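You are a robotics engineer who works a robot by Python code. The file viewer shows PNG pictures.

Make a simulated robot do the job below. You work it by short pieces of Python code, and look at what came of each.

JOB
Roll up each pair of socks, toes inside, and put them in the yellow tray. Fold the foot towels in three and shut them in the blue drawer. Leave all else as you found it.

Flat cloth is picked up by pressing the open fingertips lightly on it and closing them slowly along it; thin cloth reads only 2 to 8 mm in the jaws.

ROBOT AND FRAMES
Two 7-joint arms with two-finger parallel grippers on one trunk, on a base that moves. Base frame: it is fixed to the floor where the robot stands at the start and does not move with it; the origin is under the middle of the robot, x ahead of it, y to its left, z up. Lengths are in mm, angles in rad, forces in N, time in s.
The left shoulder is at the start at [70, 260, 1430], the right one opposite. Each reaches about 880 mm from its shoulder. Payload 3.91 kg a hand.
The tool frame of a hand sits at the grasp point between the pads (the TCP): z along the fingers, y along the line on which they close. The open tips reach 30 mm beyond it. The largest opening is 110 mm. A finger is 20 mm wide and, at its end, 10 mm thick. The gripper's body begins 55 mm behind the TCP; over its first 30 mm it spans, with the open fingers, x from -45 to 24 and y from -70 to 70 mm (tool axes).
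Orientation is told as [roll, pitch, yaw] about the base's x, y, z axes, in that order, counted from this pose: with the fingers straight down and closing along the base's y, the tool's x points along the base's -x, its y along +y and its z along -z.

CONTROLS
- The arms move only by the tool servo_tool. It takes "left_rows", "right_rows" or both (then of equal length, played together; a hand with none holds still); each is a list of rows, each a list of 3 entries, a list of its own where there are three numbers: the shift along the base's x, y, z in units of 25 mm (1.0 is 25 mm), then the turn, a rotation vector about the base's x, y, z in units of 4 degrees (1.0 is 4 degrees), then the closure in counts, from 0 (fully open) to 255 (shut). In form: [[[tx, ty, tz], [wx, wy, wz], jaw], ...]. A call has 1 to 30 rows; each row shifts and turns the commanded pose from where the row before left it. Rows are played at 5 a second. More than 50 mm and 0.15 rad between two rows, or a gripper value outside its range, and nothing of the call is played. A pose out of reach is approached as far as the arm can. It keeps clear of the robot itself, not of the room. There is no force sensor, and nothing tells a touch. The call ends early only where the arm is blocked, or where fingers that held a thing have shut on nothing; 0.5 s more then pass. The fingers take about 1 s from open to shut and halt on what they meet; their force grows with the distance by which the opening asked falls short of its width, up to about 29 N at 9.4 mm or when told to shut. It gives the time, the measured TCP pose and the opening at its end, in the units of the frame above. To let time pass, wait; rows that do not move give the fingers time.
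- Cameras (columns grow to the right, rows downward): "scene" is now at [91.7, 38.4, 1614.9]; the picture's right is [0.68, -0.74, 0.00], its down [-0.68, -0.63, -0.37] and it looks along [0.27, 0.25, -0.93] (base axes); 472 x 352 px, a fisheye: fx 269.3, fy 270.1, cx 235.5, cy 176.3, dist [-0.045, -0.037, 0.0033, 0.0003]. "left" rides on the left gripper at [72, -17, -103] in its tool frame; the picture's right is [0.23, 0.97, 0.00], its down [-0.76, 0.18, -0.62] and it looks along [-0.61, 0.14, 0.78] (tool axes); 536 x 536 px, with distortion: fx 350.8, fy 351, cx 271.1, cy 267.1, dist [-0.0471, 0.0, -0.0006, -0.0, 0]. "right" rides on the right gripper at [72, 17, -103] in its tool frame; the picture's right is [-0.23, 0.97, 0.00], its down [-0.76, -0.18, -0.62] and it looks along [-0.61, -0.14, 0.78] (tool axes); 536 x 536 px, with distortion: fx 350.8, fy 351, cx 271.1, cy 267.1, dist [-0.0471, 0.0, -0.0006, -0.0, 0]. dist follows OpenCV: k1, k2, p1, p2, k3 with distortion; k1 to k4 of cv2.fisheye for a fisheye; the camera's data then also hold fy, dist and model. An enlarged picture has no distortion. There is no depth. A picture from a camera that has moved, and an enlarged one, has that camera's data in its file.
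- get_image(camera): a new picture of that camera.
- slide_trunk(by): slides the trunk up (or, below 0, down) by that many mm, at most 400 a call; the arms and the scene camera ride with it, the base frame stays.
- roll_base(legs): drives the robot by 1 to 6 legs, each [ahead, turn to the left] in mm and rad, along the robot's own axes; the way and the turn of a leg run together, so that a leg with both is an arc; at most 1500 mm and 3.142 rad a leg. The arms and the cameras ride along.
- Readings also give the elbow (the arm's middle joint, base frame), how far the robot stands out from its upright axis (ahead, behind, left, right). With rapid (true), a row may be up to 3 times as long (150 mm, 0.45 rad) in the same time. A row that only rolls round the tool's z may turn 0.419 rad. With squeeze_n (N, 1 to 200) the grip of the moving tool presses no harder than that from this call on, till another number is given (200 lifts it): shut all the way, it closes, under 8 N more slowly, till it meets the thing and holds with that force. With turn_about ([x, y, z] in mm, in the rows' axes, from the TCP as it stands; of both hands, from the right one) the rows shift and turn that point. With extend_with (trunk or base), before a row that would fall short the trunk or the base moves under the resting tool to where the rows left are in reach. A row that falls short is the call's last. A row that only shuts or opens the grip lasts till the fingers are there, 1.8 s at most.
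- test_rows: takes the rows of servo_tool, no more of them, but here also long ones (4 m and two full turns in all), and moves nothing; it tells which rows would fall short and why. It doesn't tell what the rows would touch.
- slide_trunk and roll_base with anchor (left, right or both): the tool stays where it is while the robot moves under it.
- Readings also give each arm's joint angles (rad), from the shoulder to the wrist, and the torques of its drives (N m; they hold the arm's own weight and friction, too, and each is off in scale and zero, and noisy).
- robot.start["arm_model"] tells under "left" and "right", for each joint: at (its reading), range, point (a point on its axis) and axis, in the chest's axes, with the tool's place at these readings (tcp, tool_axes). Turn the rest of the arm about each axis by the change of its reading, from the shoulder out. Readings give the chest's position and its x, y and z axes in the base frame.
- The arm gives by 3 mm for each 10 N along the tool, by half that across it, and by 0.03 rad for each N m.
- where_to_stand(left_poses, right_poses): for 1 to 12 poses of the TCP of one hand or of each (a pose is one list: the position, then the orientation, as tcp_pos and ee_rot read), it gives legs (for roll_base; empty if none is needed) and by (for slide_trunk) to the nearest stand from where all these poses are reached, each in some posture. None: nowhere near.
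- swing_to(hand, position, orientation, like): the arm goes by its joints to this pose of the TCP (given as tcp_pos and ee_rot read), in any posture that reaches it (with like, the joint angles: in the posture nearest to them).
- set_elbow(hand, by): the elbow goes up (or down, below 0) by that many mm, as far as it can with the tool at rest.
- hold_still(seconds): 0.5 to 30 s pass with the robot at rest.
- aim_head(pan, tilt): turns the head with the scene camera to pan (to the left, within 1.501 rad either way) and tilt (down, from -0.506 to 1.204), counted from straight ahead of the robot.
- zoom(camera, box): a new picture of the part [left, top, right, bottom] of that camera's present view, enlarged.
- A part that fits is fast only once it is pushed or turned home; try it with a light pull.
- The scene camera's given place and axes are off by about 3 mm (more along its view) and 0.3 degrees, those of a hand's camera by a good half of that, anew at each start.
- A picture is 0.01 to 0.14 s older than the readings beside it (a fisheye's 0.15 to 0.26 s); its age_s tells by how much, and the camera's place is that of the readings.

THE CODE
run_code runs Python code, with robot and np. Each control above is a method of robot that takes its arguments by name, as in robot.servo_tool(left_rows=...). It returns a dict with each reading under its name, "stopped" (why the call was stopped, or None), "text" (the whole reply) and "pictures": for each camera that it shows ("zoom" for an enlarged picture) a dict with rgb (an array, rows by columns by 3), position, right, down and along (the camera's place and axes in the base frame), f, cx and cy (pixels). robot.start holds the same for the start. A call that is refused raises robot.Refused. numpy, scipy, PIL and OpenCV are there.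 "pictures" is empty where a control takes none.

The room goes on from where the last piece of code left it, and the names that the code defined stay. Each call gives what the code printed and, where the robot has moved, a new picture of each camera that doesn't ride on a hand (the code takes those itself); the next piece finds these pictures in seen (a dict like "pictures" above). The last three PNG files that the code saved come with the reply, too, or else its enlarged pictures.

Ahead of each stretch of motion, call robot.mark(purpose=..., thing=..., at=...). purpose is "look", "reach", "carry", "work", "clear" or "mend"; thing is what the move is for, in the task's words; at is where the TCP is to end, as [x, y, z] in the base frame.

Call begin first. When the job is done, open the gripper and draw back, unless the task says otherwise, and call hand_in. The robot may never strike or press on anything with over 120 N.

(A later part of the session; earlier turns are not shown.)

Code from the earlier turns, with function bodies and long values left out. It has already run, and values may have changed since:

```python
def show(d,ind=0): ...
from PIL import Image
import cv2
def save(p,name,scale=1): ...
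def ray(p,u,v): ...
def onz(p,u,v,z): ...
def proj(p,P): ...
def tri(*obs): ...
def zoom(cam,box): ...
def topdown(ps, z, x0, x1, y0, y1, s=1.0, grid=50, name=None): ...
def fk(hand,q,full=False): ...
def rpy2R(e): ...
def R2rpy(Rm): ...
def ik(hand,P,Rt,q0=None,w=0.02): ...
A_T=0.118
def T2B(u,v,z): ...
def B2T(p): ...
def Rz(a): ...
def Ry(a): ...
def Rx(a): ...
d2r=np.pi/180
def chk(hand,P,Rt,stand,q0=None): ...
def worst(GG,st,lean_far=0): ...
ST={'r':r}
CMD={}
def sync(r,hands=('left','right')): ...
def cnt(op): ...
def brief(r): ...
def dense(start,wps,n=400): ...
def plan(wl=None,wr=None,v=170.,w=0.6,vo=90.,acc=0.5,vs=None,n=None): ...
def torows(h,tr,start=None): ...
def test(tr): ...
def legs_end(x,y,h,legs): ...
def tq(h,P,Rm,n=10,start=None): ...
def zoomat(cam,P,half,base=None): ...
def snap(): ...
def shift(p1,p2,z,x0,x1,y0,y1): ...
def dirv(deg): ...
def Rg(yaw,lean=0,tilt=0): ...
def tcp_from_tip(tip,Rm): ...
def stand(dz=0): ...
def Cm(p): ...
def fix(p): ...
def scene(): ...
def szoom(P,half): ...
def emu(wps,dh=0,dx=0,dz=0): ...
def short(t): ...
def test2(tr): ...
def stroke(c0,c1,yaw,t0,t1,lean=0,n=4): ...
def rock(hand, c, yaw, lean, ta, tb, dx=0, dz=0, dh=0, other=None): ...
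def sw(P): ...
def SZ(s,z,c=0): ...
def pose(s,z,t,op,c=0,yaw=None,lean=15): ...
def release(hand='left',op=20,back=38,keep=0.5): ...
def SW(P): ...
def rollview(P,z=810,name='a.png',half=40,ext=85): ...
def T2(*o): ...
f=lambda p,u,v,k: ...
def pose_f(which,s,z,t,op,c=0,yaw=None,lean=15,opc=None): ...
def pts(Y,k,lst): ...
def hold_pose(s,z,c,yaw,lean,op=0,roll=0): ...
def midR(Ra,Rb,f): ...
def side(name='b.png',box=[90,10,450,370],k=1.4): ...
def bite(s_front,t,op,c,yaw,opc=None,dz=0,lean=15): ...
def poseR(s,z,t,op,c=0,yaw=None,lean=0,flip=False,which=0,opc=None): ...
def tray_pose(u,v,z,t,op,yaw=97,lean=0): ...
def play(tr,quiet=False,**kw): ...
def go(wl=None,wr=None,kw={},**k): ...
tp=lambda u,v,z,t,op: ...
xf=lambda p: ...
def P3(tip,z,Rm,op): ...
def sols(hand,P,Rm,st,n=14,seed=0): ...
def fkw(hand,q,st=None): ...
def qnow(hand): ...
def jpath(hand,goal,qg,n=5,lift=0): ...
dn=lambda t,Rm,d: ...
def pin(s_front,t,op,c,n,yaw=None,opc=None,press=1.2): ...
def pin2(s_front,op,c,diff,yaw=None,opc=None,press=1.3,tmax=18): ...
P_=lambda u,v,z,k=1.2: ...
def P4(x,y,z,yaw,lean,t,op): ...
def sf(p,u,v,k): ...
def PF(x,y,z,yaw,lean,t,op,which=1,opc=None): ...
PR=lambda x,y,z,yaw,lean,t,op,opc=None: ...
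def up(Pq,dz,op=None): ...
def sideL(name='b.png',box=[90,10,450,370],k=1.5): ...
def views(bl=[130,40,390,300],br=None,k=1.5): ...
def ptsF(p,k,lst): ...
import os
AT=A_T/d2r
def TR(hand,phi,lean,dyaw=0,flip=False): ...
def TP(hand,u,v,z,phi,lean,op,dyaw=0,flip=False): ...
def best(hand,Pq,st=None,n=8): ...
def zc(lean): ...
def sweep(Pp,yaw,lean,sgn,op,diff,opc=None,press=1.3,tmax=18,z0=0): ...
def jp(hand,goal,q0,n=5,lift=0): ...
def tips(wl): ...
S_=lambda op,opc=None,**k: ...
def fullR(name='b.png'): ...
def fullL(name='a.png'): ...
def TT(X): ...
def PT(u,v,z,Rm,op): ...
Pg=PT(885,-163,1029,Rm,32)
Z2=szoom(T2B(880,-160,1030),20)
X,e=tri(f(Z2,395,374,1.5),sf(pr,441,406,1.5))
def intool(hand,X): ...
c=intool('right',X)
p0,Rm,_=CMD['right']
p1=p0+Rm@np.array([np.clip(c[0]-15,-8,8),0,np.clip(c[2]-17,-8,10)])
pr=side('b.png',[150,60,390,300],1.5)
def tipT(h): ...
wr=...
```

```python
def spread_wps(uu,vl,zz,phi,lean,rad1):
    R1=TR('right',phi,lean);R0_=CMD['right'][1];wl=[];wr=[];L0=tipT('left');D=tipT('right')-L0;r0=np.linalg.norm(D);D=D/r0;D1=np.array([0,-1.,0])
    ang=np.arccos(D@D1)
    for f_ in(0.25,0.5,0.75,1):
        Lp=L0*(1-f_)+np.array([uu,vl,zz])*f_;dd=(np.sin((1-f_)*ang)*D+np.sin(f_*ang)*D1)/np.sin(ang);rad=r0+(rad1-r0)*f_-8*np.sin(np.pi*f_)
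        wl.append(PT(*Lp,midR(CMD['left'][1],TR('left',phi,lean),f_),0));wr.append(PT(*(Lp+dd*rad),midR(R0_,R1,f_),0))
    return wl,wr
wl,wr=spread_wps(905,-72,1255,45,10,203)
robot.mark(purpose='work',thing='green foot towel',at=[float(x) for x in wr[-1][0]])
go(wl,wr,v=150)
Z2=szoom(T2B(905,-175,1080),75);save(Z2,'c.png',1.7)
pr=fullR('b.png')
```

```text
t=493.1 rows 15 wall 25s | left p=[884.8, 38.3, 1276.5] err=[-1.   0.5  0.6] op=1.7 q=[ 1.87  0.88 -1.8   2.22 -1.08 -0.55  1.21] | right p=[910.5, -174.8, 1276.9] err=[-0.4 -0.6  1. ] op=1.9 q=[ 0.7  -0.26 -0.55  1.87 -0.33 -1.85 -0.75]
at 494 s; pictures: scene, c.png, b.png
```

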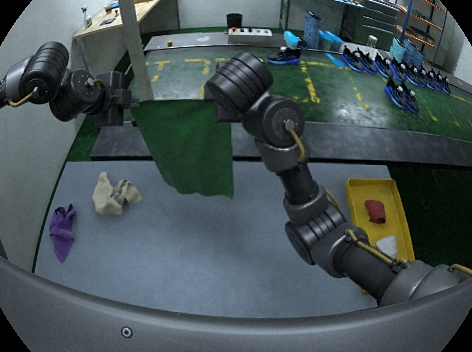

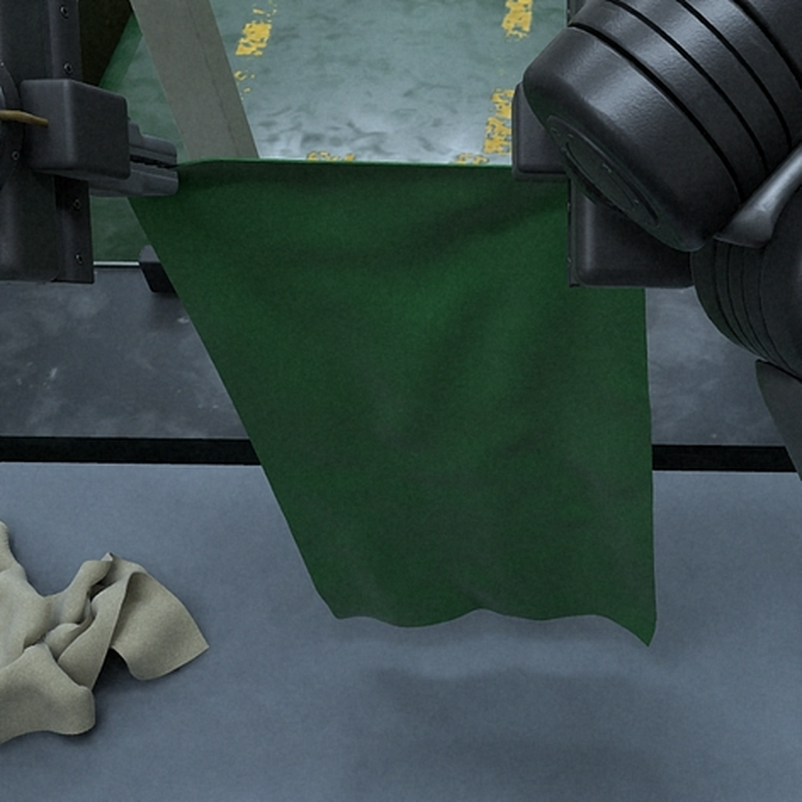

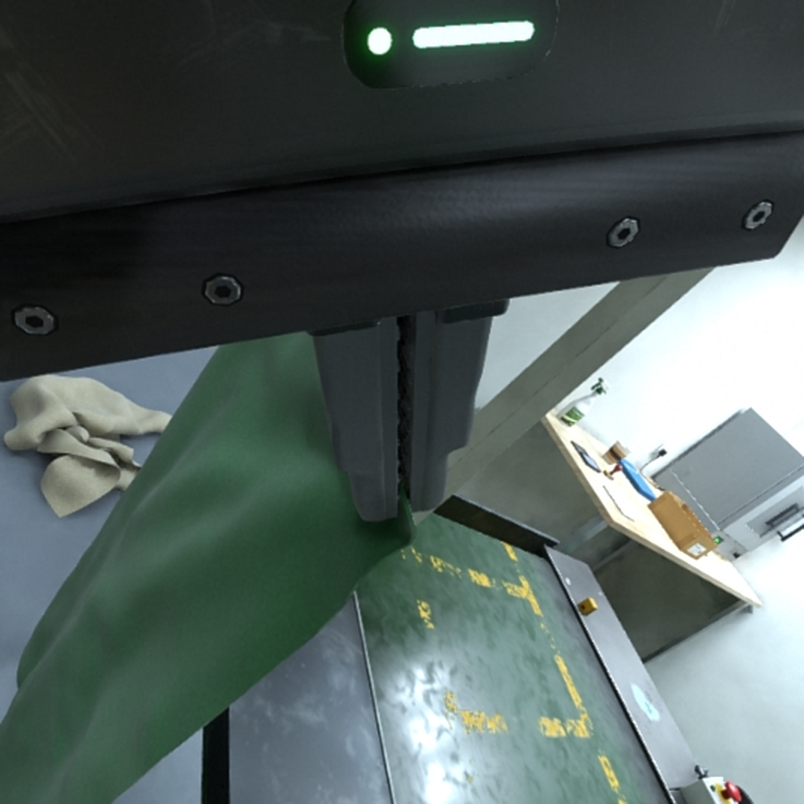

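```python
def onu(p,uu,vv,u0):
    o,d=ray(p,uu,vv);o2=B2T(o);d2=B2T(o+d)-o2;return o2+d2*(u0-o2[0])/d2[0]
for px in[(338,618),(400,626),(485,609),(600,615),(650,645),(130,198),(260,465),(650,465)]:
    print(px,np.round(onu(*f(Z2,*px,1.7),912)))
def both(u,z,phi,lean,vl=-72,vr=-276,op=0,du=0): return TP('left',u+du,vl,z,phi,lean,op),TP('right',u,vr,z,phi,lean,op)
def seq(lst,**k):
    a=[both(*x,**k) for x in lst];return [x[0] for x in a],[x[1] for x in a]
for lst in([(895,1200,45,10),(840,1130,45,12),(750,1030,42,15),(660,935,38,18),(610,885,35,18)],[(895,1200,40,15),(840,1130,35,20),(750,1030,28,22),(660,935,25,22),(610,885,25,20)]):
    wl,wr=seq(lst);print(test2(plan(wl,wr,v=170)))
print([ (round(m,2),np.round(q,2)) for m,q in sols('right',*CMD['right'][:2],stand(0),10)])
```

```text
(338, 618) [912. -67. 849.]
(400, 626) [ 912. -110.  839.]
(485, 609) [ 912. -176.  864.]
(600, 615) [ 912. -258.  858.]
(650, 645) [ 912. -294.  816.]
(130, 198) [ 912.  -48. 1233.]
(260, 465) [ 912.  -56. 1028.]
(650, 465) [ 912. -296. 1032.]
OK
OK
[(0.16, array([ 0.76, -0.18, -0.71,  1.87, -0.  , -1.84, -0.89])), (0.16, array([ 0.73, -0.21, -0.64,  1.87, -0.15, -1.84, -0.83])), (0.16, array([ 0.73, -0.22, -0.64,  1.87, -0.16, -1.84, -0.82])), (0.16, array([ 0.84, -0.11, -0.88,  1.86,  0.37, -1.85, -1.06])), (0.15, array([ 0.85, -0.1 , -0.9 ,  1.86,  0.42, -1.85, -1.08])), (0.12, array([ 0.97, -0.06, -1.1 ,  1.84,  0.83, -1.89, -1.27])), (0.11, array([ 0.69, -0.3 , -0.49,  1.86, -0.46, -1.86, -0.68])), (0.08, array([ 0.68, -0.33, -0.44,  1.85, -0.56, -1.86, -0.64])), (0.03, array([ 1.74,  0.  , -1.59,  1.76, -1.44, -0.64,  1.63]))]
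at 496 s; pictures: scene
```

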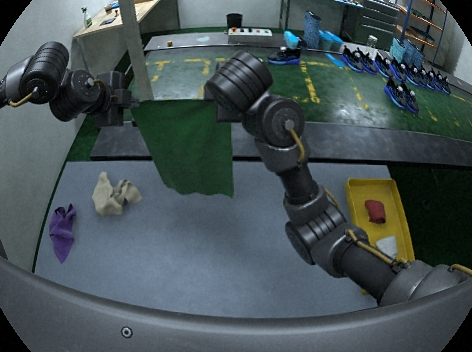

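```python
wl,wr=seq([(895,1225,43,11),(860,1192,40,14),(788,1130,35,18),(688,1035,28,21),(590,930,22,21)])
print(test2(plan(wl,wr,v=150)))
go(wl,wr,v=150)
Z2=szoom(T2B(740,-175,820),75);save(Z2,'c.png',1.7)
def topT(ps,z,u0,u1,v0,v1,s=2.0,grid=50,name='b.png'):
    W=int((v1-v0)*s);H=int((u1-u0)*s)
    vv,uu=np.meshgrid(v1-(np.arange(W)+.5)/s,u1-(np.arange(H)+.5)/s)
    ca,sa=np.cos(A_T),np.sin(A_T)
    P=np.stack([ca*uu.ravel()-sa*vv.ravel(),sa*uu.ravel()+ca*vv.ravel(),np.full(uu.size,z)],1)
    out=np.zeros((H,W,3),np.uint8)
    for p in ps:
        uv=np.nan_to_num(proj(p,P),nan=-10).reshape(H,W,2).astype(np.float32);h,w_=p['rgb'].shape[:2]
        m=(uv[...,0]>=0)&(uv[...,0]<=w_-1)&(uv[...,1]>=0)&(uv[...,1]<=h-1)
        out[m]=cv2.remap(p['rgb'],uv[...,0],uv[...,1],cv2.INTER_CUBIC)[m]
    raw=out.copy();out=np.clip(255*(out/255.)**0.75,0,255).astype(np.uint8);ov=out.copy()
    us=range(int(np.ceil(u0/grid))*grid,int(u1)+1,grid);vs_=range(int(np.ceil(v0/grid))*grid,int(v1)+1,grid)
    for x in us: y=int((u1-x)*s);cv2.line(ov,(0,y),(W,y),(255,255,255),1)
    for y in vs_: x=int((v1-y)*s);cv2.line(ov,(x,0),(x,H),(255,255,255),1)
    out=cv2.addWeighted(out,.78,ov,.22,0)
    for x in us: cv2.putText(out,str(x),(2,int((u1-x)*s)-2),0,.42,(255,255,0),1)
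    for y in vs_: cv2.putText(out,str(y),(int((v1-y)*s)+2,12),0,.42,(255,255,0),1)
    if name: Image.fromarray(out).save(name)
    return raw
print(T2B(100,0,0),T2B(0,100,0))
topT([Z2],802,520,960,-380,30);
```

```text
OK
 t=499.7 rows 18 wall 27s | left p=[581.1, 7.9, 956.7] err=[-1.6  0.5  0.7] op=1.7 q=[ 0.62  1.14 -1.91  2.32  0.18 -0.81  0.  ] | right p=[608.9, -217.0, 957.1] err=[-0.3 -0.5  1.1] op=1.9 q=[ 0.22  0.3  -1.35  2.09 -0.04 -1.4  -0.22]
[99.3  11.77  0.  ] [-11.77  99.3    0.  ]
at 500 s; pictures: scene, c.png, b.png
```

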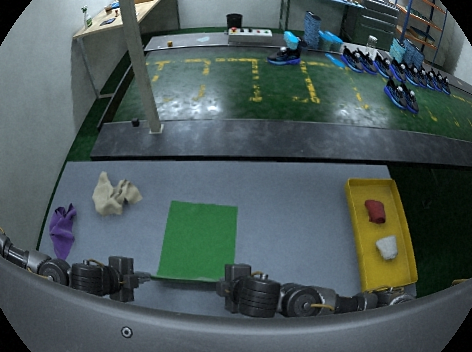

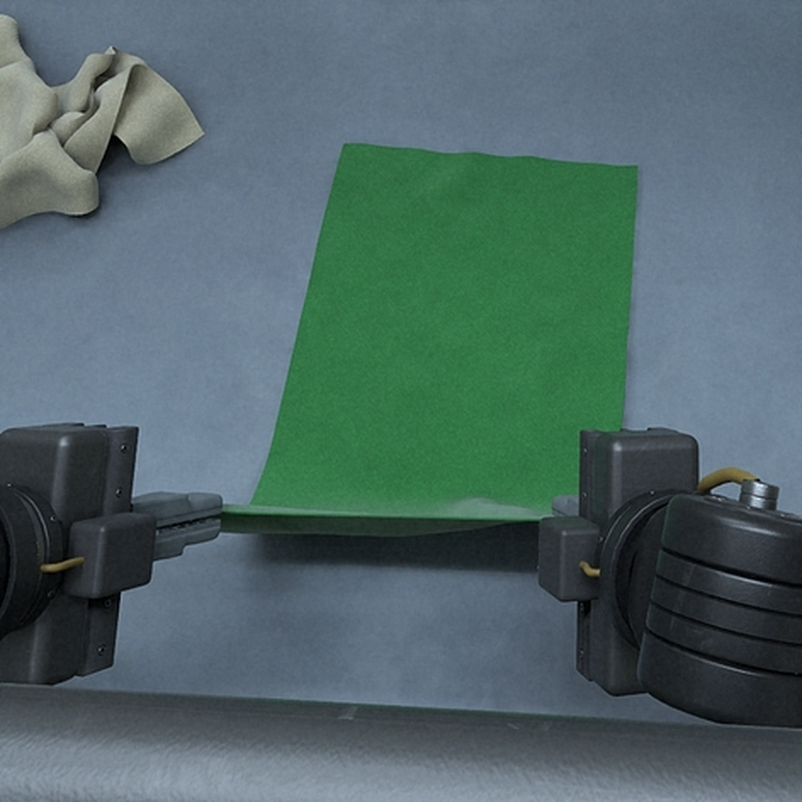

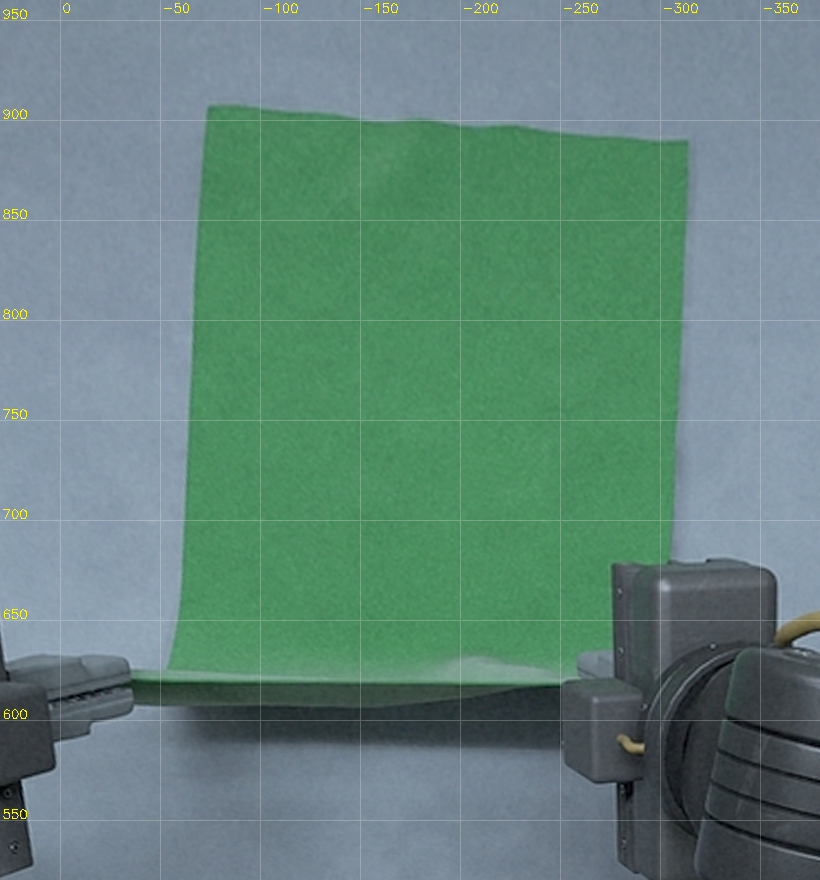

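```python
def lr(uL,vL,uR,vR,z,phi,lean,op=0,dy=0): return TP('left',uL,vL,z,phi,lean,op,dy),TP('right',uR,vR,z,phi,lean,op,-dy)
def seq2(lst):
    a=[lr(*x) for x in lst];return [x[0] for x in a],[x[1] for x in a]
wl,wr=seq2([(638,-79,630,-283,905,8,21,0,-1),(696,-85,682,-288,862,-10,20,0,-2),(745,-89,725,-292,820,-24,18,0,-3)])
print(test2(plan(wl,wr,v=110)))
go(wl,wr,v=110)
Z2=szoom(T2B(740,-185,820),65);topT([Z2],805,540,940,-380,10,2.2);
pl=fullL('a.png');pr=fullR('c.png')
```

```text
OK
 t=504.9 rows 13 wall 40s | left p=[760.3, 9.7, 847.8] err=[-1.   0.4  1.7] op=1.7 q=[ 1.09  0.41 -2.03  1.01 -0.93  0.44  0.7 ] | right p=[766.9, -213.2, 847.6] err=[ 0.4 -0.1  1.5] op=1.9 q=[ 0.97 -0.12 -1.79  0.65 -1.06  0.27  0.84]
at 505 s; pictures: scene, b.png, a.png, c.png
```

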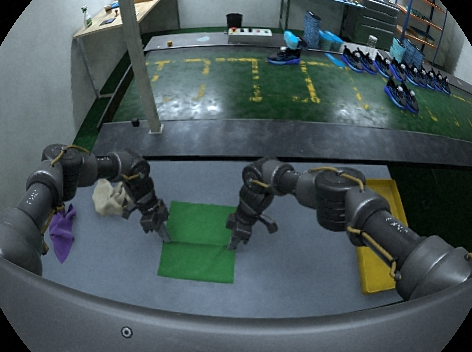

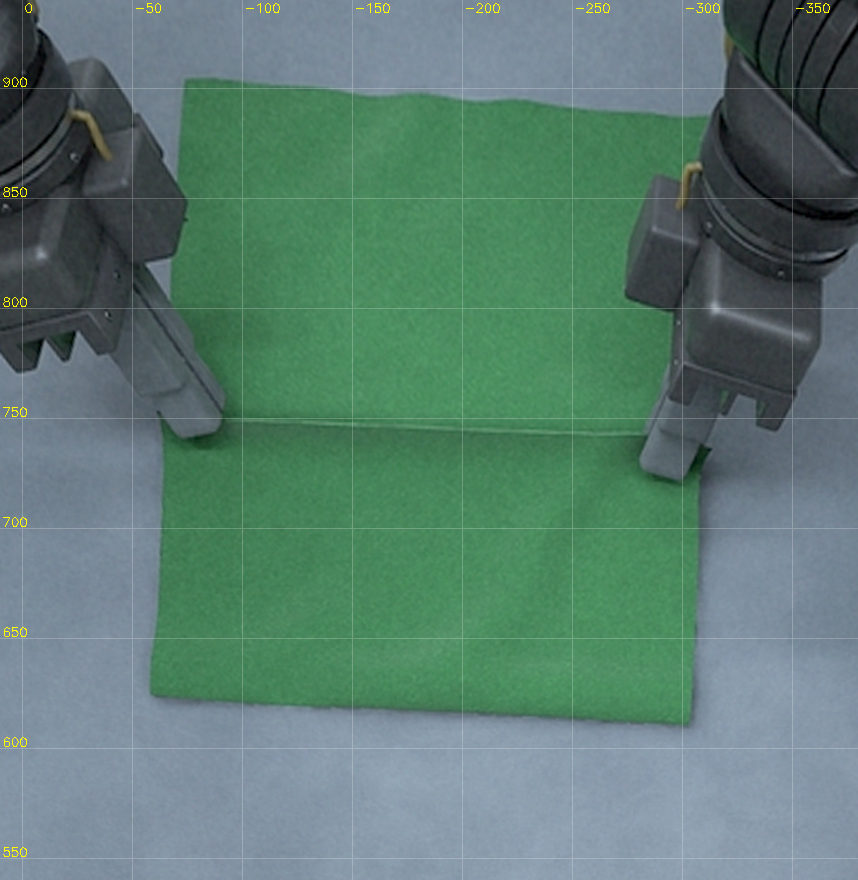

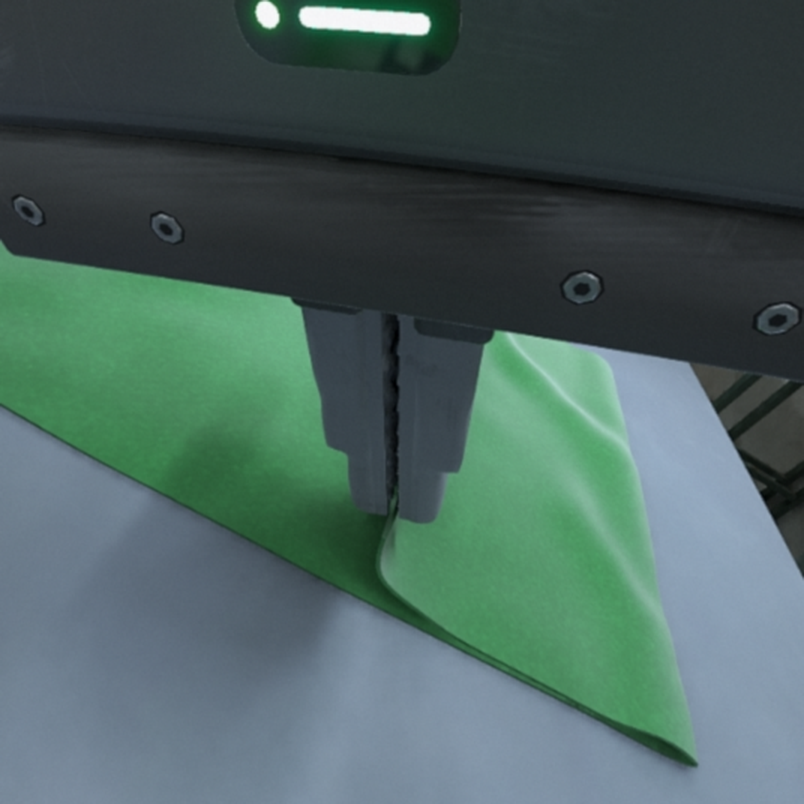

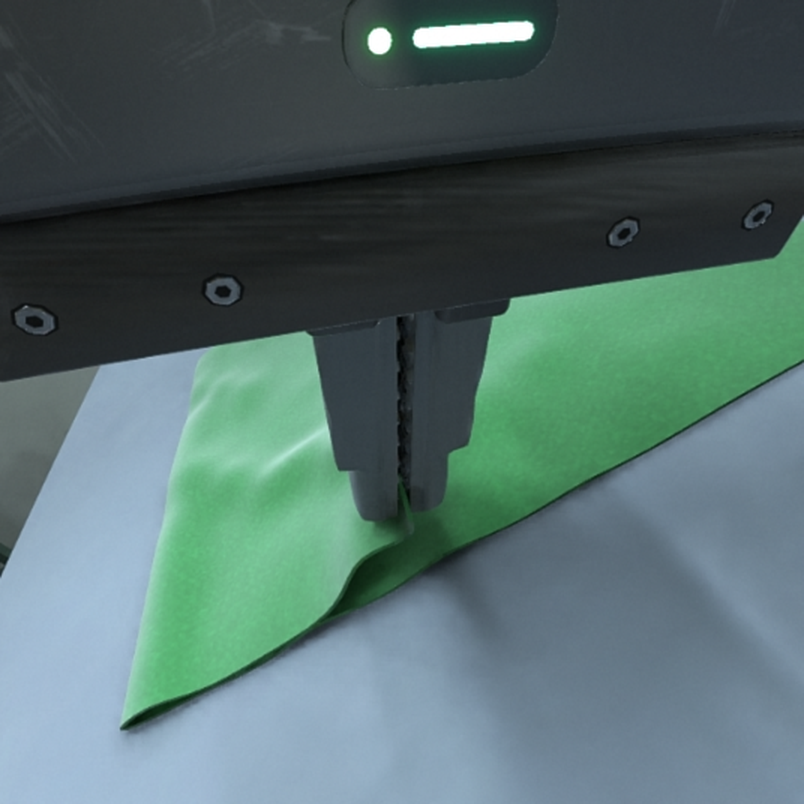

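```python
wl,wr=seq2([(755,-89,731,-292,811,-28,18,0,-3)])
go(wl,wr,v=40)
wl,wr=seq2([(762,-89,738,-292,812,-28,18,16,-3),(785,-90,762,-293,832,-20,17,22,-3),(800,-90,775,-294,855,-10,16,26,-3)])
print(test2(plan(wl,wr,v=80,vo=40)))
go(wl,wr,v=80,vo=40)
Z2=szoom(T2B(740,-185,820),65);topT([Z2],803,540,940,-380,10,2.2);
import json,glob
j=json.load(open(sorted(glob.glob('pics/*right.json'))[5]));print(j)
```

```text
t=506.5 rows 5 wall 10s | left p=[771.5, 11.2, 837.5] err=[-1.5  0.6  1.3] op=1.7 q=[ 1.07  0.28 -2.13  0.74 -0.97  0.65  0.63] | right p=[774.9, -212.2, 837.7] err=[0.6 0.1 1.5] op=1.9 q=[ 0.98 -0.29 -2.22  0.34 -0.92  0.75  0.96]
OK
 t=513.7 rows 9 wall 34s | left p=[809.0, 13.3, 884.7] err=[-0.5 -0.1  1.3] op=25.4 q=[ 1.17  0.52 -1.95  1.23 -0.87  0.18  0.74] | right p=[810.8, -208.6, 884.6] err=[1.  0.  1.2] op=25.4 q=[ 1.13 -0.02 -1.93  1.02 -0.88  0.08  1.1 ]
{'position': [890.6, -442.0, 915.7], 'right': [0.7939, 0.6048, 0.0628], 'down': [0.325, -0.5093, 0.7969], 'along': [0.5139, -0.6122, -0.601], 'f': 350.8, 'cx': 271.1, 'cy': 267.1, 'fy': 351.0, 'dist': [-0.0471, 0.0, -0.0006, -0.0, 0], 'model': 'radial', 'age_s': 0.028}
at 514 s; pictures: scene, b.png
```

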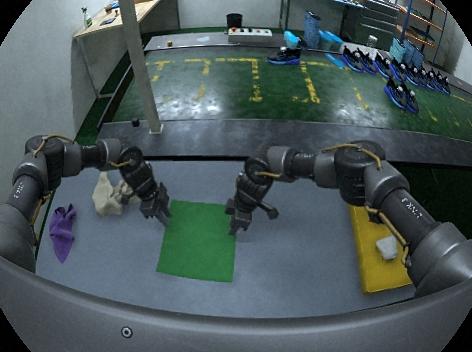

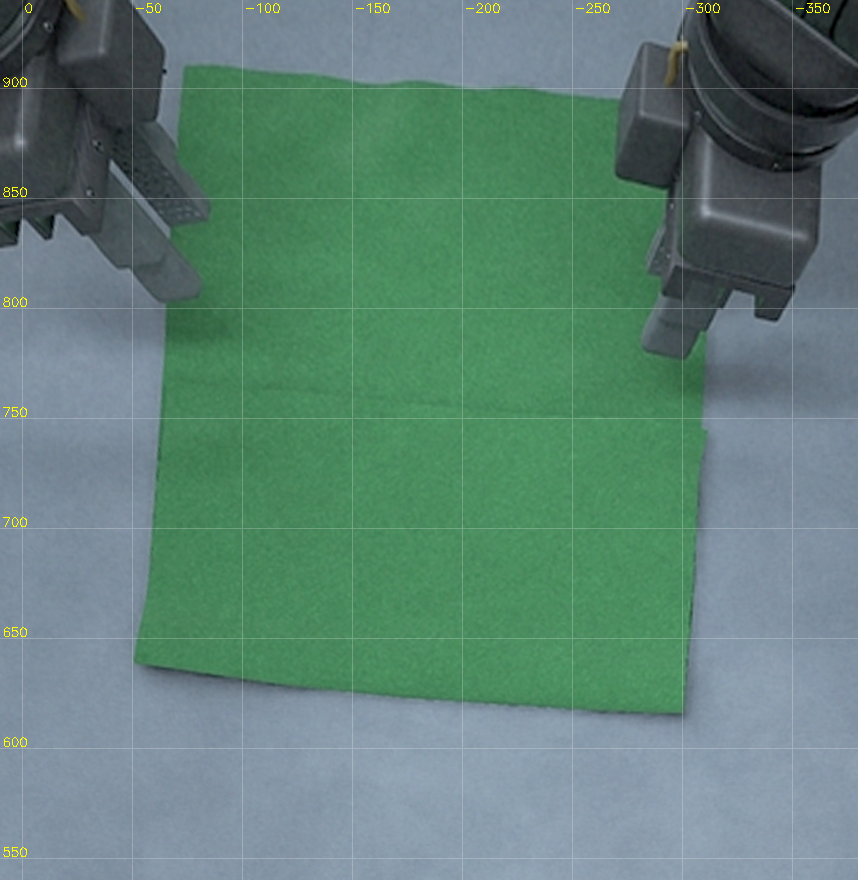

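```python
c=[]
for fn in sorted(glob.glob('pics/*left.json')+glob.glob('pics/*right.json')):
    j=json.load(open(fn));P=np.array(j['position']);a=np.array(j['along']);dn=np.array(j['down'])
    n=int(os.path.basename(fn)[:3]);tgt=np.array([344,-269,950.]) if n>60 else np.array([0,0,950.])
    d=tgt-P;d/=np.linalg.norm(d);a2=a-0.3*dn;a2/=np.linalg.norm(a2);c.append((float(d@a2),fn))
c.sort(reverse=True);print(c[:8])
M=Image.new('RGB',(3*400,2*400))
for i,(s_,fn) in enumerate(c[:6]):
    im=Image.open(fn.replace('.json','.png')).resize((400,400));M.paste(im,((i%3)*400,(i//3)*400))
M.save('a.png');pl=fullL('b.png')
print({k:(v if k not in('pictures','arm_model','text') else '') for k,v in robot.start.items()})
```

```text
[(0.5600523463722659, 'pics/949_right.json'), (0.5581042430796826, 'pics/779_right.json'), (0.5570896054203072, 'pics/784_right.json'), (0.5411805486370372, 'pics/1018_left.json'), (0.39989868375445264, 'pics/171_left.json'), (0.3188848571121809, 'pics/161_left.json'), (0.29489851850437515, 'pics/1019_right.json'), (0.13320118708867165, 'pics/950_left.json')]
{'stopped': None, 'text': '', 'time': 0.0, 'left_tcp_pos': [447.1, 419.4, 891.5], 'left_ee_rot': [0.0, 0.0, 0.0], 'left_opening': 110.0, 'left_joint angles': [0.166, 0.072, 0.389, 1.548, 0.01, -1.73, -0.407], 'left_joint torques': [12.41, 4.92, 0.28, 7.7, 0.16, 0.01, -0.1], 'left_elbow': [161.0, 299.0, 1063.0], 'right_tcp_pos': [455.5, -36.6, 897.0], 'right_ee_rot': [0.0, 0.0, 0.0], 'right_opening': 110.0, 'right_joint angles': [0.25, -0.133, -0.557, 1.426, 0.164, -1.71, 0.408], 'right_joint torques': [9.04, -7.25, -0.3, 9.68, -0.05, 0.02, -0.03], 'right_elbow': [188.0, -194.0, 1075.0], 'trunk travel left (down, up)': [-940.0, 0.0], 'robot x, y, heading': [2.1, -0.8, -0.001], 'stands out': [510.0, 280.0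, 490.0, 320.0], 'chest position': [0.2, 0.2, 1429.9], 'chest axes': [[1.0, 0.0, -0.0001], [0.0, 1.0, -0.0001], [0.0001, 0.0001, 1.0]], 'head pan, tilt': [0.744, 1.194], 'pictures': '', 'arm_model': ''}
at 514 s; pictures: a.png, b.png
```

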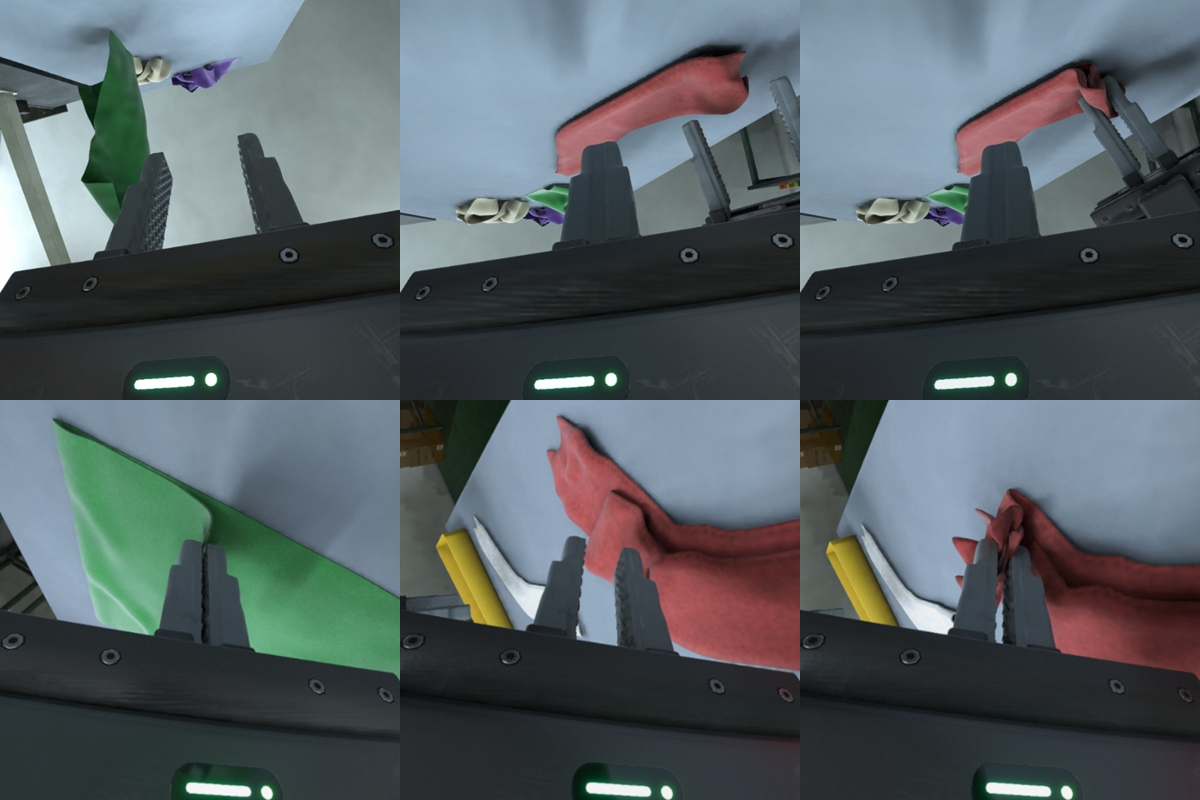

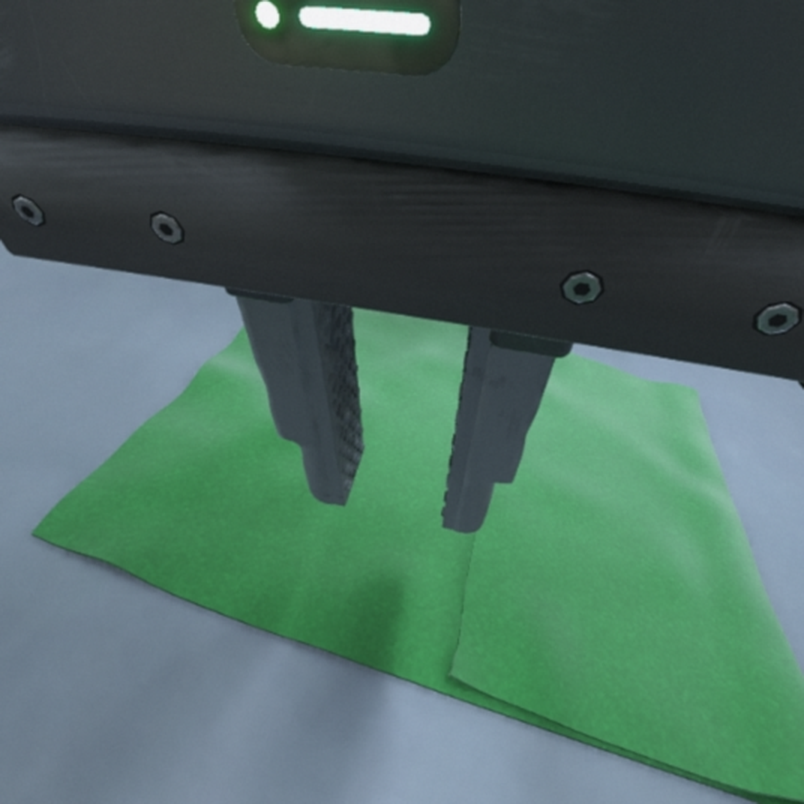

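```python
pr=fullR('c.png')
print(TT(onz(*sf(pl,33,534,1.5),801.5)),TT(onz(*sf(pl,450,678,1.5),804)))
for dz in(-60,-100,-140):
    print(dz,best('left',TP('left',895,-92,803,-3,10,0),stand(dz),5),best('right',TP('right',878,-295,803,-3,10,0),stand(dz),5),best('left',TP('left',640,-80,815,25,18,0),stand(dz),4),best('right',TP('right',620,-290,815,25,18,0),stand(dz),4))
```

```text
[909.9 -73.9 801.5] [765.5 -67.1 804. ]
-60 0.50 [ 1.17  0.35 -1.84  0.86 -0.96  0.14  0.6 ] 0.14 [ 0.87 -0.26 -0.44  0.31 -0.76 -1.05 -0.42] 0.40 [ 0.81  0.94 -2.17  2.09  0.31 -0.79  0.09] 0.62 [ 0.02  0.21 -1.22  1.89  0.51 -1.19 -0.95]
-100 0.47 [ 1.25  0.41 -1.86  1.03 -1.    0.12  0.69] 0.13 [ 1.2  -0.27 -1.94  0.45 -1.05  0.23  0.79] 0.29 [ 0.86  1.01 -2.13  2.22  0.23 -0.86  0.11] 0.49 [ 0.44  0.32 -1.5   2.02 -0.28 -1.37  0.19]
-140 0.42 [ 1.45  0.42 -2.15  1.22 -0.83  0.25  0.92] 0.22 [ 1.22 -0.18 -1.63  0.6  -1.21 -0.03  0.73] 0.17 [ 0.94  1.06 -2.12  2.34  0.12 -0.92  0.19] 0.39 [ 0.18  0.24 -1.09  2.13 -0.57 -1.5   0.05]
at 514 s; pictures: c.png
```

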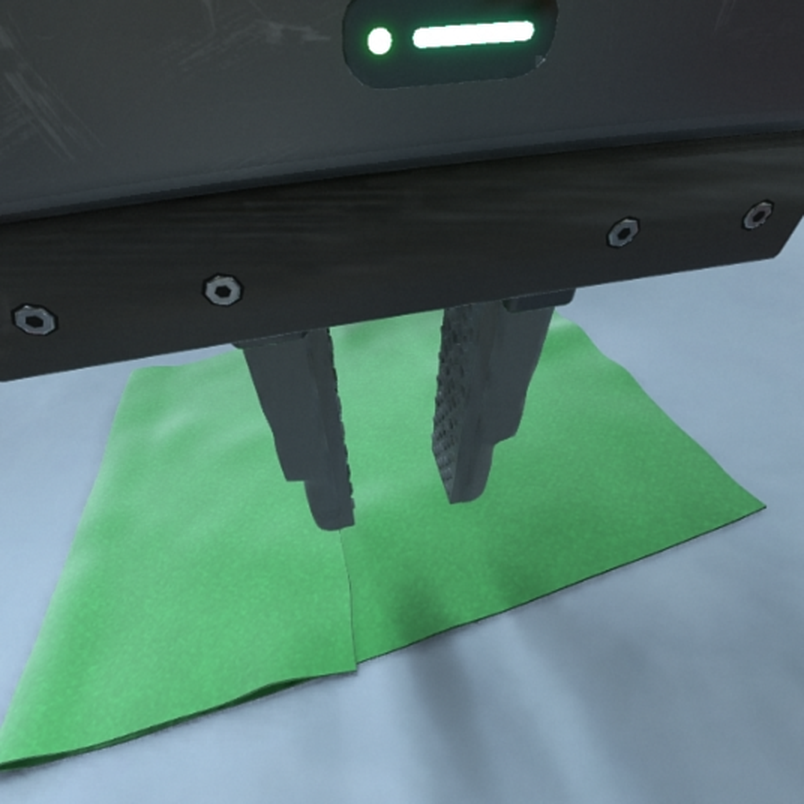

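```python
CL=B2T(onz(*sf(pl,33,534,1.5),801.5));CR=B2T(onz(*sf(pr,766,506,1.5),801.5));print(CL,CR,TT(onz(*sf(pr,356,670,1.5),804)))
def sweepT(hand,u,v,rot,lean,outer,op,diff,opc=None,**k):
    """rot: turn of the towel's axis against u (deg); outer=+1 if the outer finger is the far one"""
    yaw=(-90 if hand=='left' else 90)+AT+rot;sgn=-outer if hand=='left' else outer
    return sweep(T2B(u,v,0)[:2],yaw,lean,sgn,op,diff,opc,**k)
def inpt(C,rot,side,outer,depth,inset):
    a=rot*d2r;ax=np.array([np.cos(a),np.sin(a)]);lat=np.array([-np.sin(a),np.cos(a)])
    return C[:2]-outer*ax*depth-side*lat*inset
rot=-3.5
PL=inpt(CL,rot,1,1,18,19);PRr=inpt(CR,rot,-1,1,18,19);print(PL,PRr)
SL=lambda op,opc=None,**k:sweepT('left',*PL,rot,10,1,op,1.0,opc,**k)
SR=lambda op,opc=None,**k:sweepT('right',*PRr,rot,10,1,op,1.0,opc,**k)
robot.mark(purpose='reach',thing='far corners of the green foot towel',at=[float(x) for x in SR(26)[0]])
r=robot.slide_trunk(by=-120,anchor='both');sync(r);brief(r)
wl=[up(SL(26),38),up(SL(26),8)];wr=[up(SR(26),38),up(SR(26),8)]
print(test2(plan(wl,wr,vs=[130,70])))
go(wl,wr,vs=[130,70])
pl=sideL('a.png',[150,60,390,300]);pr=side('b.png',[150,60,390,300],1.5)
```

```text
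[909.94 -73.9  801.5 ] [ 894.66 -313.35  801.5 ] [ 744.2 -311.7  804. ]
[890.82 -91.77] [ 877.86 -293.28]
t=516.1 stopped=None
 left p=[808.7, 14.1, 884.7] rpy=[-0.187, -0.271, -1.454] op=25.4 q=[1.389, 0.649, -1.899, 1.567, -1.025, 0.168, 0.922] tq=[20.94, 1.08, 7.35, 0.69, 0.43, 0.34, -0.17]
 right p=[810.7, -208.4, 885.0] rpy=[0.189, -0.281, 1.585] op=25.4 q=[1.318, 0.084, -1.792, 1.381, -1.054, 0.044, 1.319] tq=[15.32, -1.86, 9.93, 0.35, 0.43, 0.27, -0.08]
 base=[344.3, -268.8, 0.082] chest=[343.4, -270.3, 1310.6]
OK
 t=518.4 rows 9 wall 4s | left p=[908.3, 19.4, 838.6] err=[-0.7 -0.3 -0.2] op=25.4 q=[ 1.34  0.43 -1.95  1.11 -0.96  0.17  0.71] | right p=[919.9, -192.9, 838.9] err=[-0.5 -0.6  0.1] op=25.4 q=[ 1.29 -0.21 -2.    0.65 -1.    0.22  1.  ]
at 518 s; pictures: scene, a.png, b.png
```

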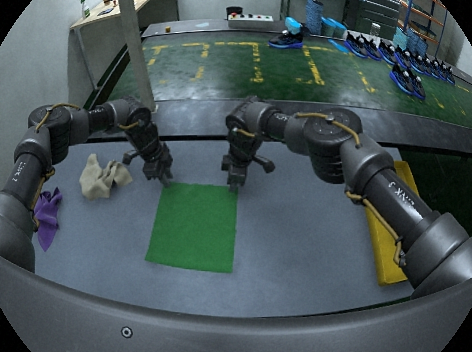

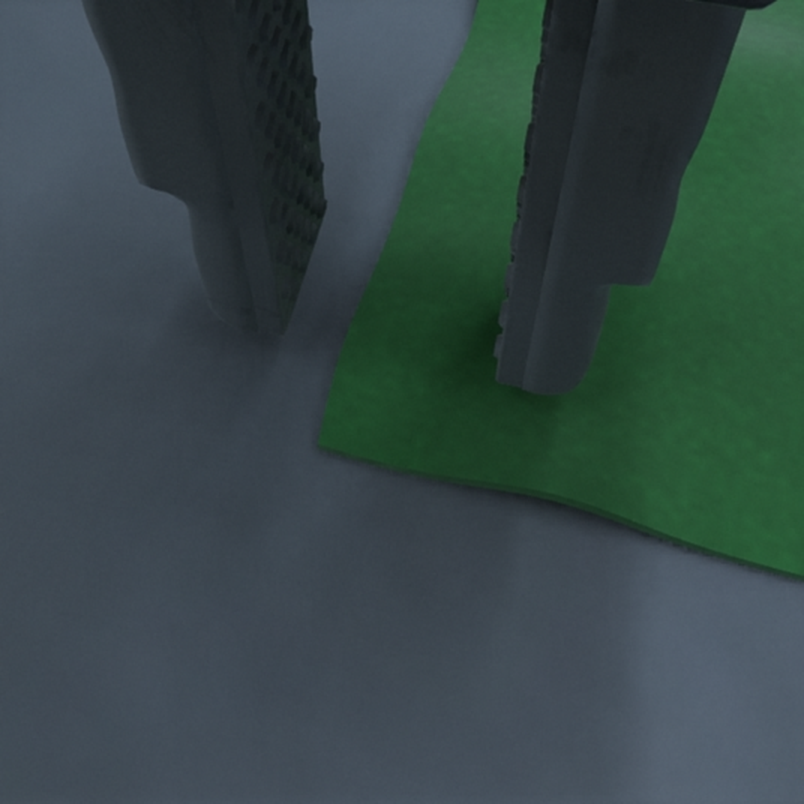

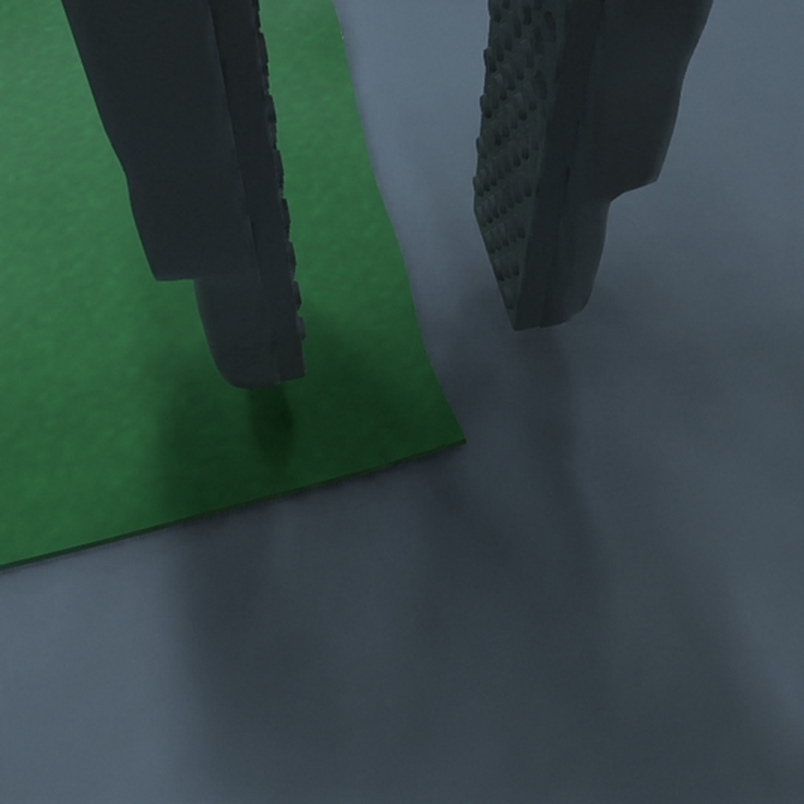

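```python
robot.mark(purpose='work',thing='green foot towel',at=[float(x) for x in SR(26)[0]])
k=dict(press=1.4,tmax=6)
go([SL(26,**k)],[SR(26,**k)],v=25)
go([SL(19,**k),SL(12,**k),SL(6,**k),SL(2,0,**k)],[SR(19,**k),SR(12,**k),SR(6,**k),SR(2,0,**k)],v=40,vo=22)
pl=sideL('a.png',[190,90,350,250]);pr=side('b.png',[190,90,350,250],1.5)
```

```text
t=519.7 rows 5 wall 6s | left p=[908.7, 20.3, 832.3] err=[-0.3  0.6  1.6] op=25.4 q=[ 1.33  0.42 -1.96  1.08 -0.95  0.17  0.7 ] | right p=[919.5, -192.3, 832.2] err=[-0.9  0.   1.5] op=25.4 q=[ 1.27 -0.23 -2.01  0.61 -0.99  0.24  0.98]
 t=521.8 rows 9 wall 15s | left p=[898.9, 19.2, 832.4] err=[-0.   0.   1.6] op=1.3 q=[ 1.33  0.4  -1.96  1.05 -1.    0.22  0.7 ] | right p=[910.8, -193.2, 832.4] err=[ 0.5 -0.3  1.6] op=0.0 q=[ 1.27 -0.26 -2.04  0.53 -1.03  0.34  0.96]
at 522 s; pictures: scene, a.png, b.png
```

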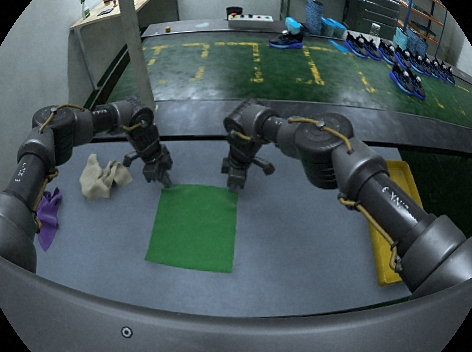

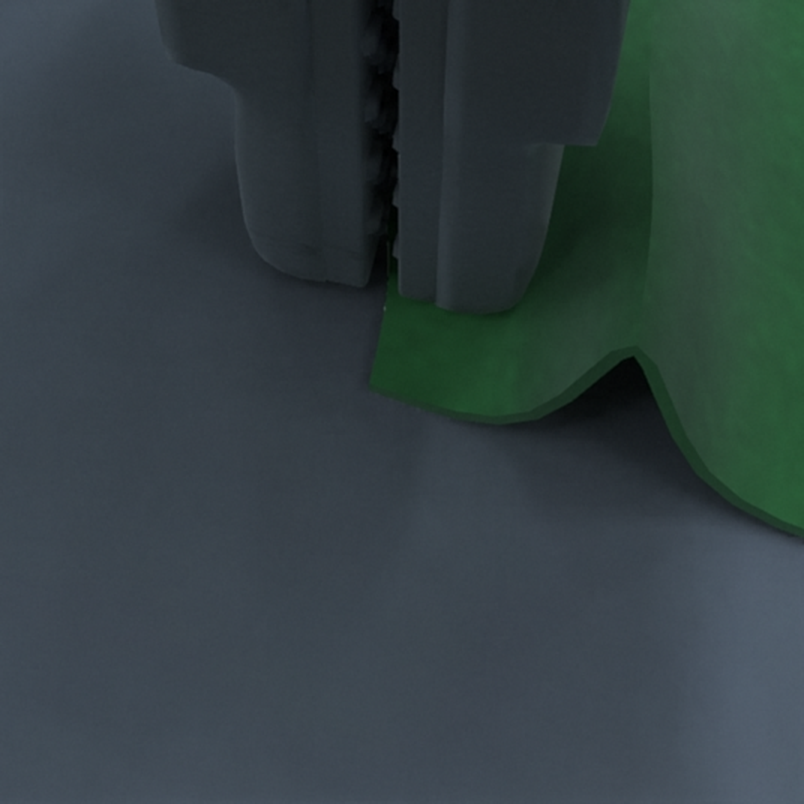

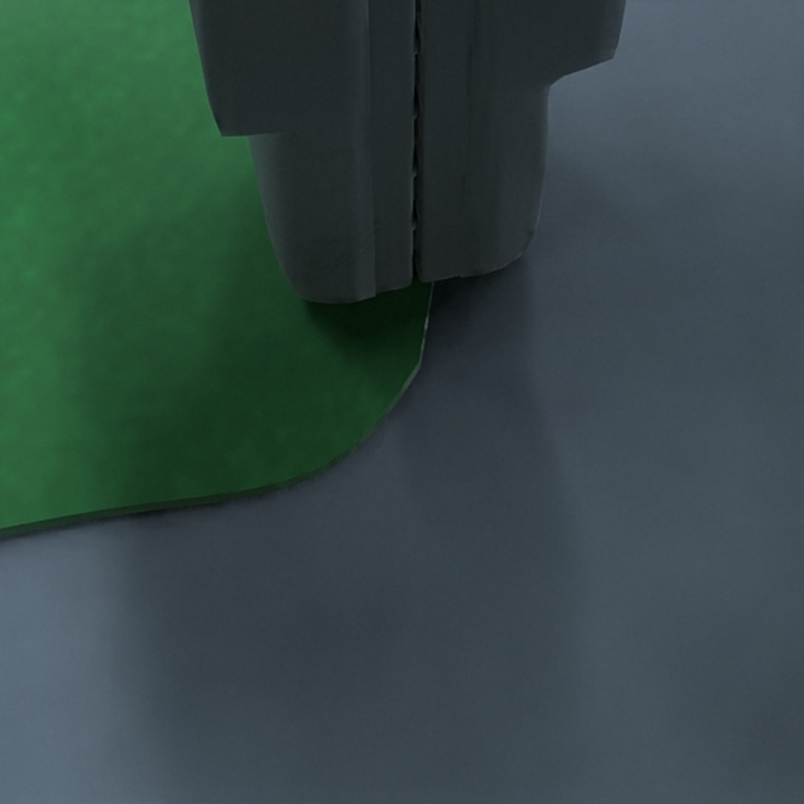

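```python
robot.mark(purpose='mend',thing='far corner of the green foot towel',at=[float(x) for x in SR(26)[0]])
PRr=inpt(CR,rot,-1,1,36,19)
go(None,[up(CMD['right'],6,8),up(SR(44),9)],v=50,vo=50)
pr=side('b.png',[130,40,410,320],1.5)
```

```text
t=523.4 rows 7 wall 9s | right p=[910.2, -193.7, 839.9] err=[-0.9 -0.9  0.2] op=42.2 q=[ 1.29 -0.17 -1.94  0.76 -1.01  0.14  1.03]
at 523 s; pictures: scene, b.png
```

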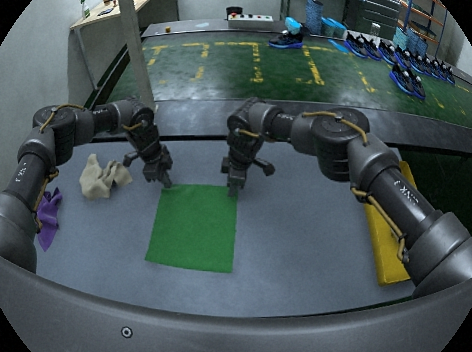

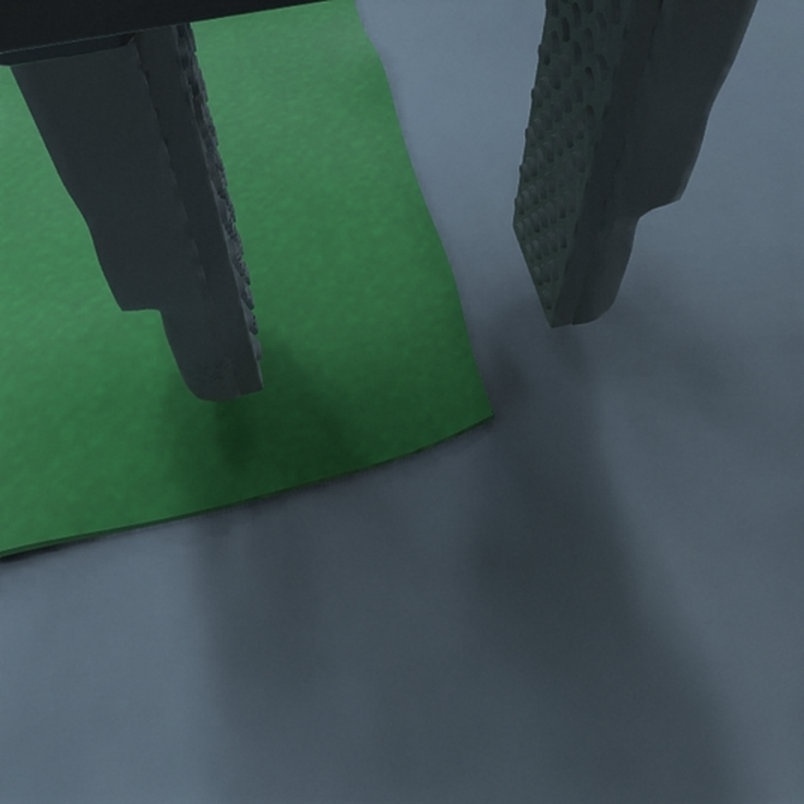

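```python
print(TT(onz(*sf(pr,493,414,1.5),801.5)))
SR=lambda op,opc=None,**k:sweepT('right',*PRr,rot,10,1,op,0.3,opc,**k)
k=dict(press=1.2,tmax=6)
go(None,[SR(44,**k)],v=25)
pr=side('a.png',[130,40,410,320],1.5)
go(None,[SR(35,**k),SR(24,**k)],v=40,vo=22)
pr=side('b.png',[160,60,380,280],1.5)
```

```text
[ 891.  -311.1  801.5]
 t=525.1 rows 5 wall 11s | right p=[909.8, -193.0, 832.5] err=[-0.9 -0.1  2.1] op=45.1 q=[ 1.28 -0.17 -1.95  0.75 -0.99  0.12  1.02]
 t=527.1 rows 8 wall 13s | right p=[900.8, -193.8, 832.5] err=[-0.1 -0.4  2.1] op=23.5 q=[ 1.27 -0.15 -1.93  0.82 -1.    0.08  1.05]
at 527 s; pictures: scene, a.png, b.png
```

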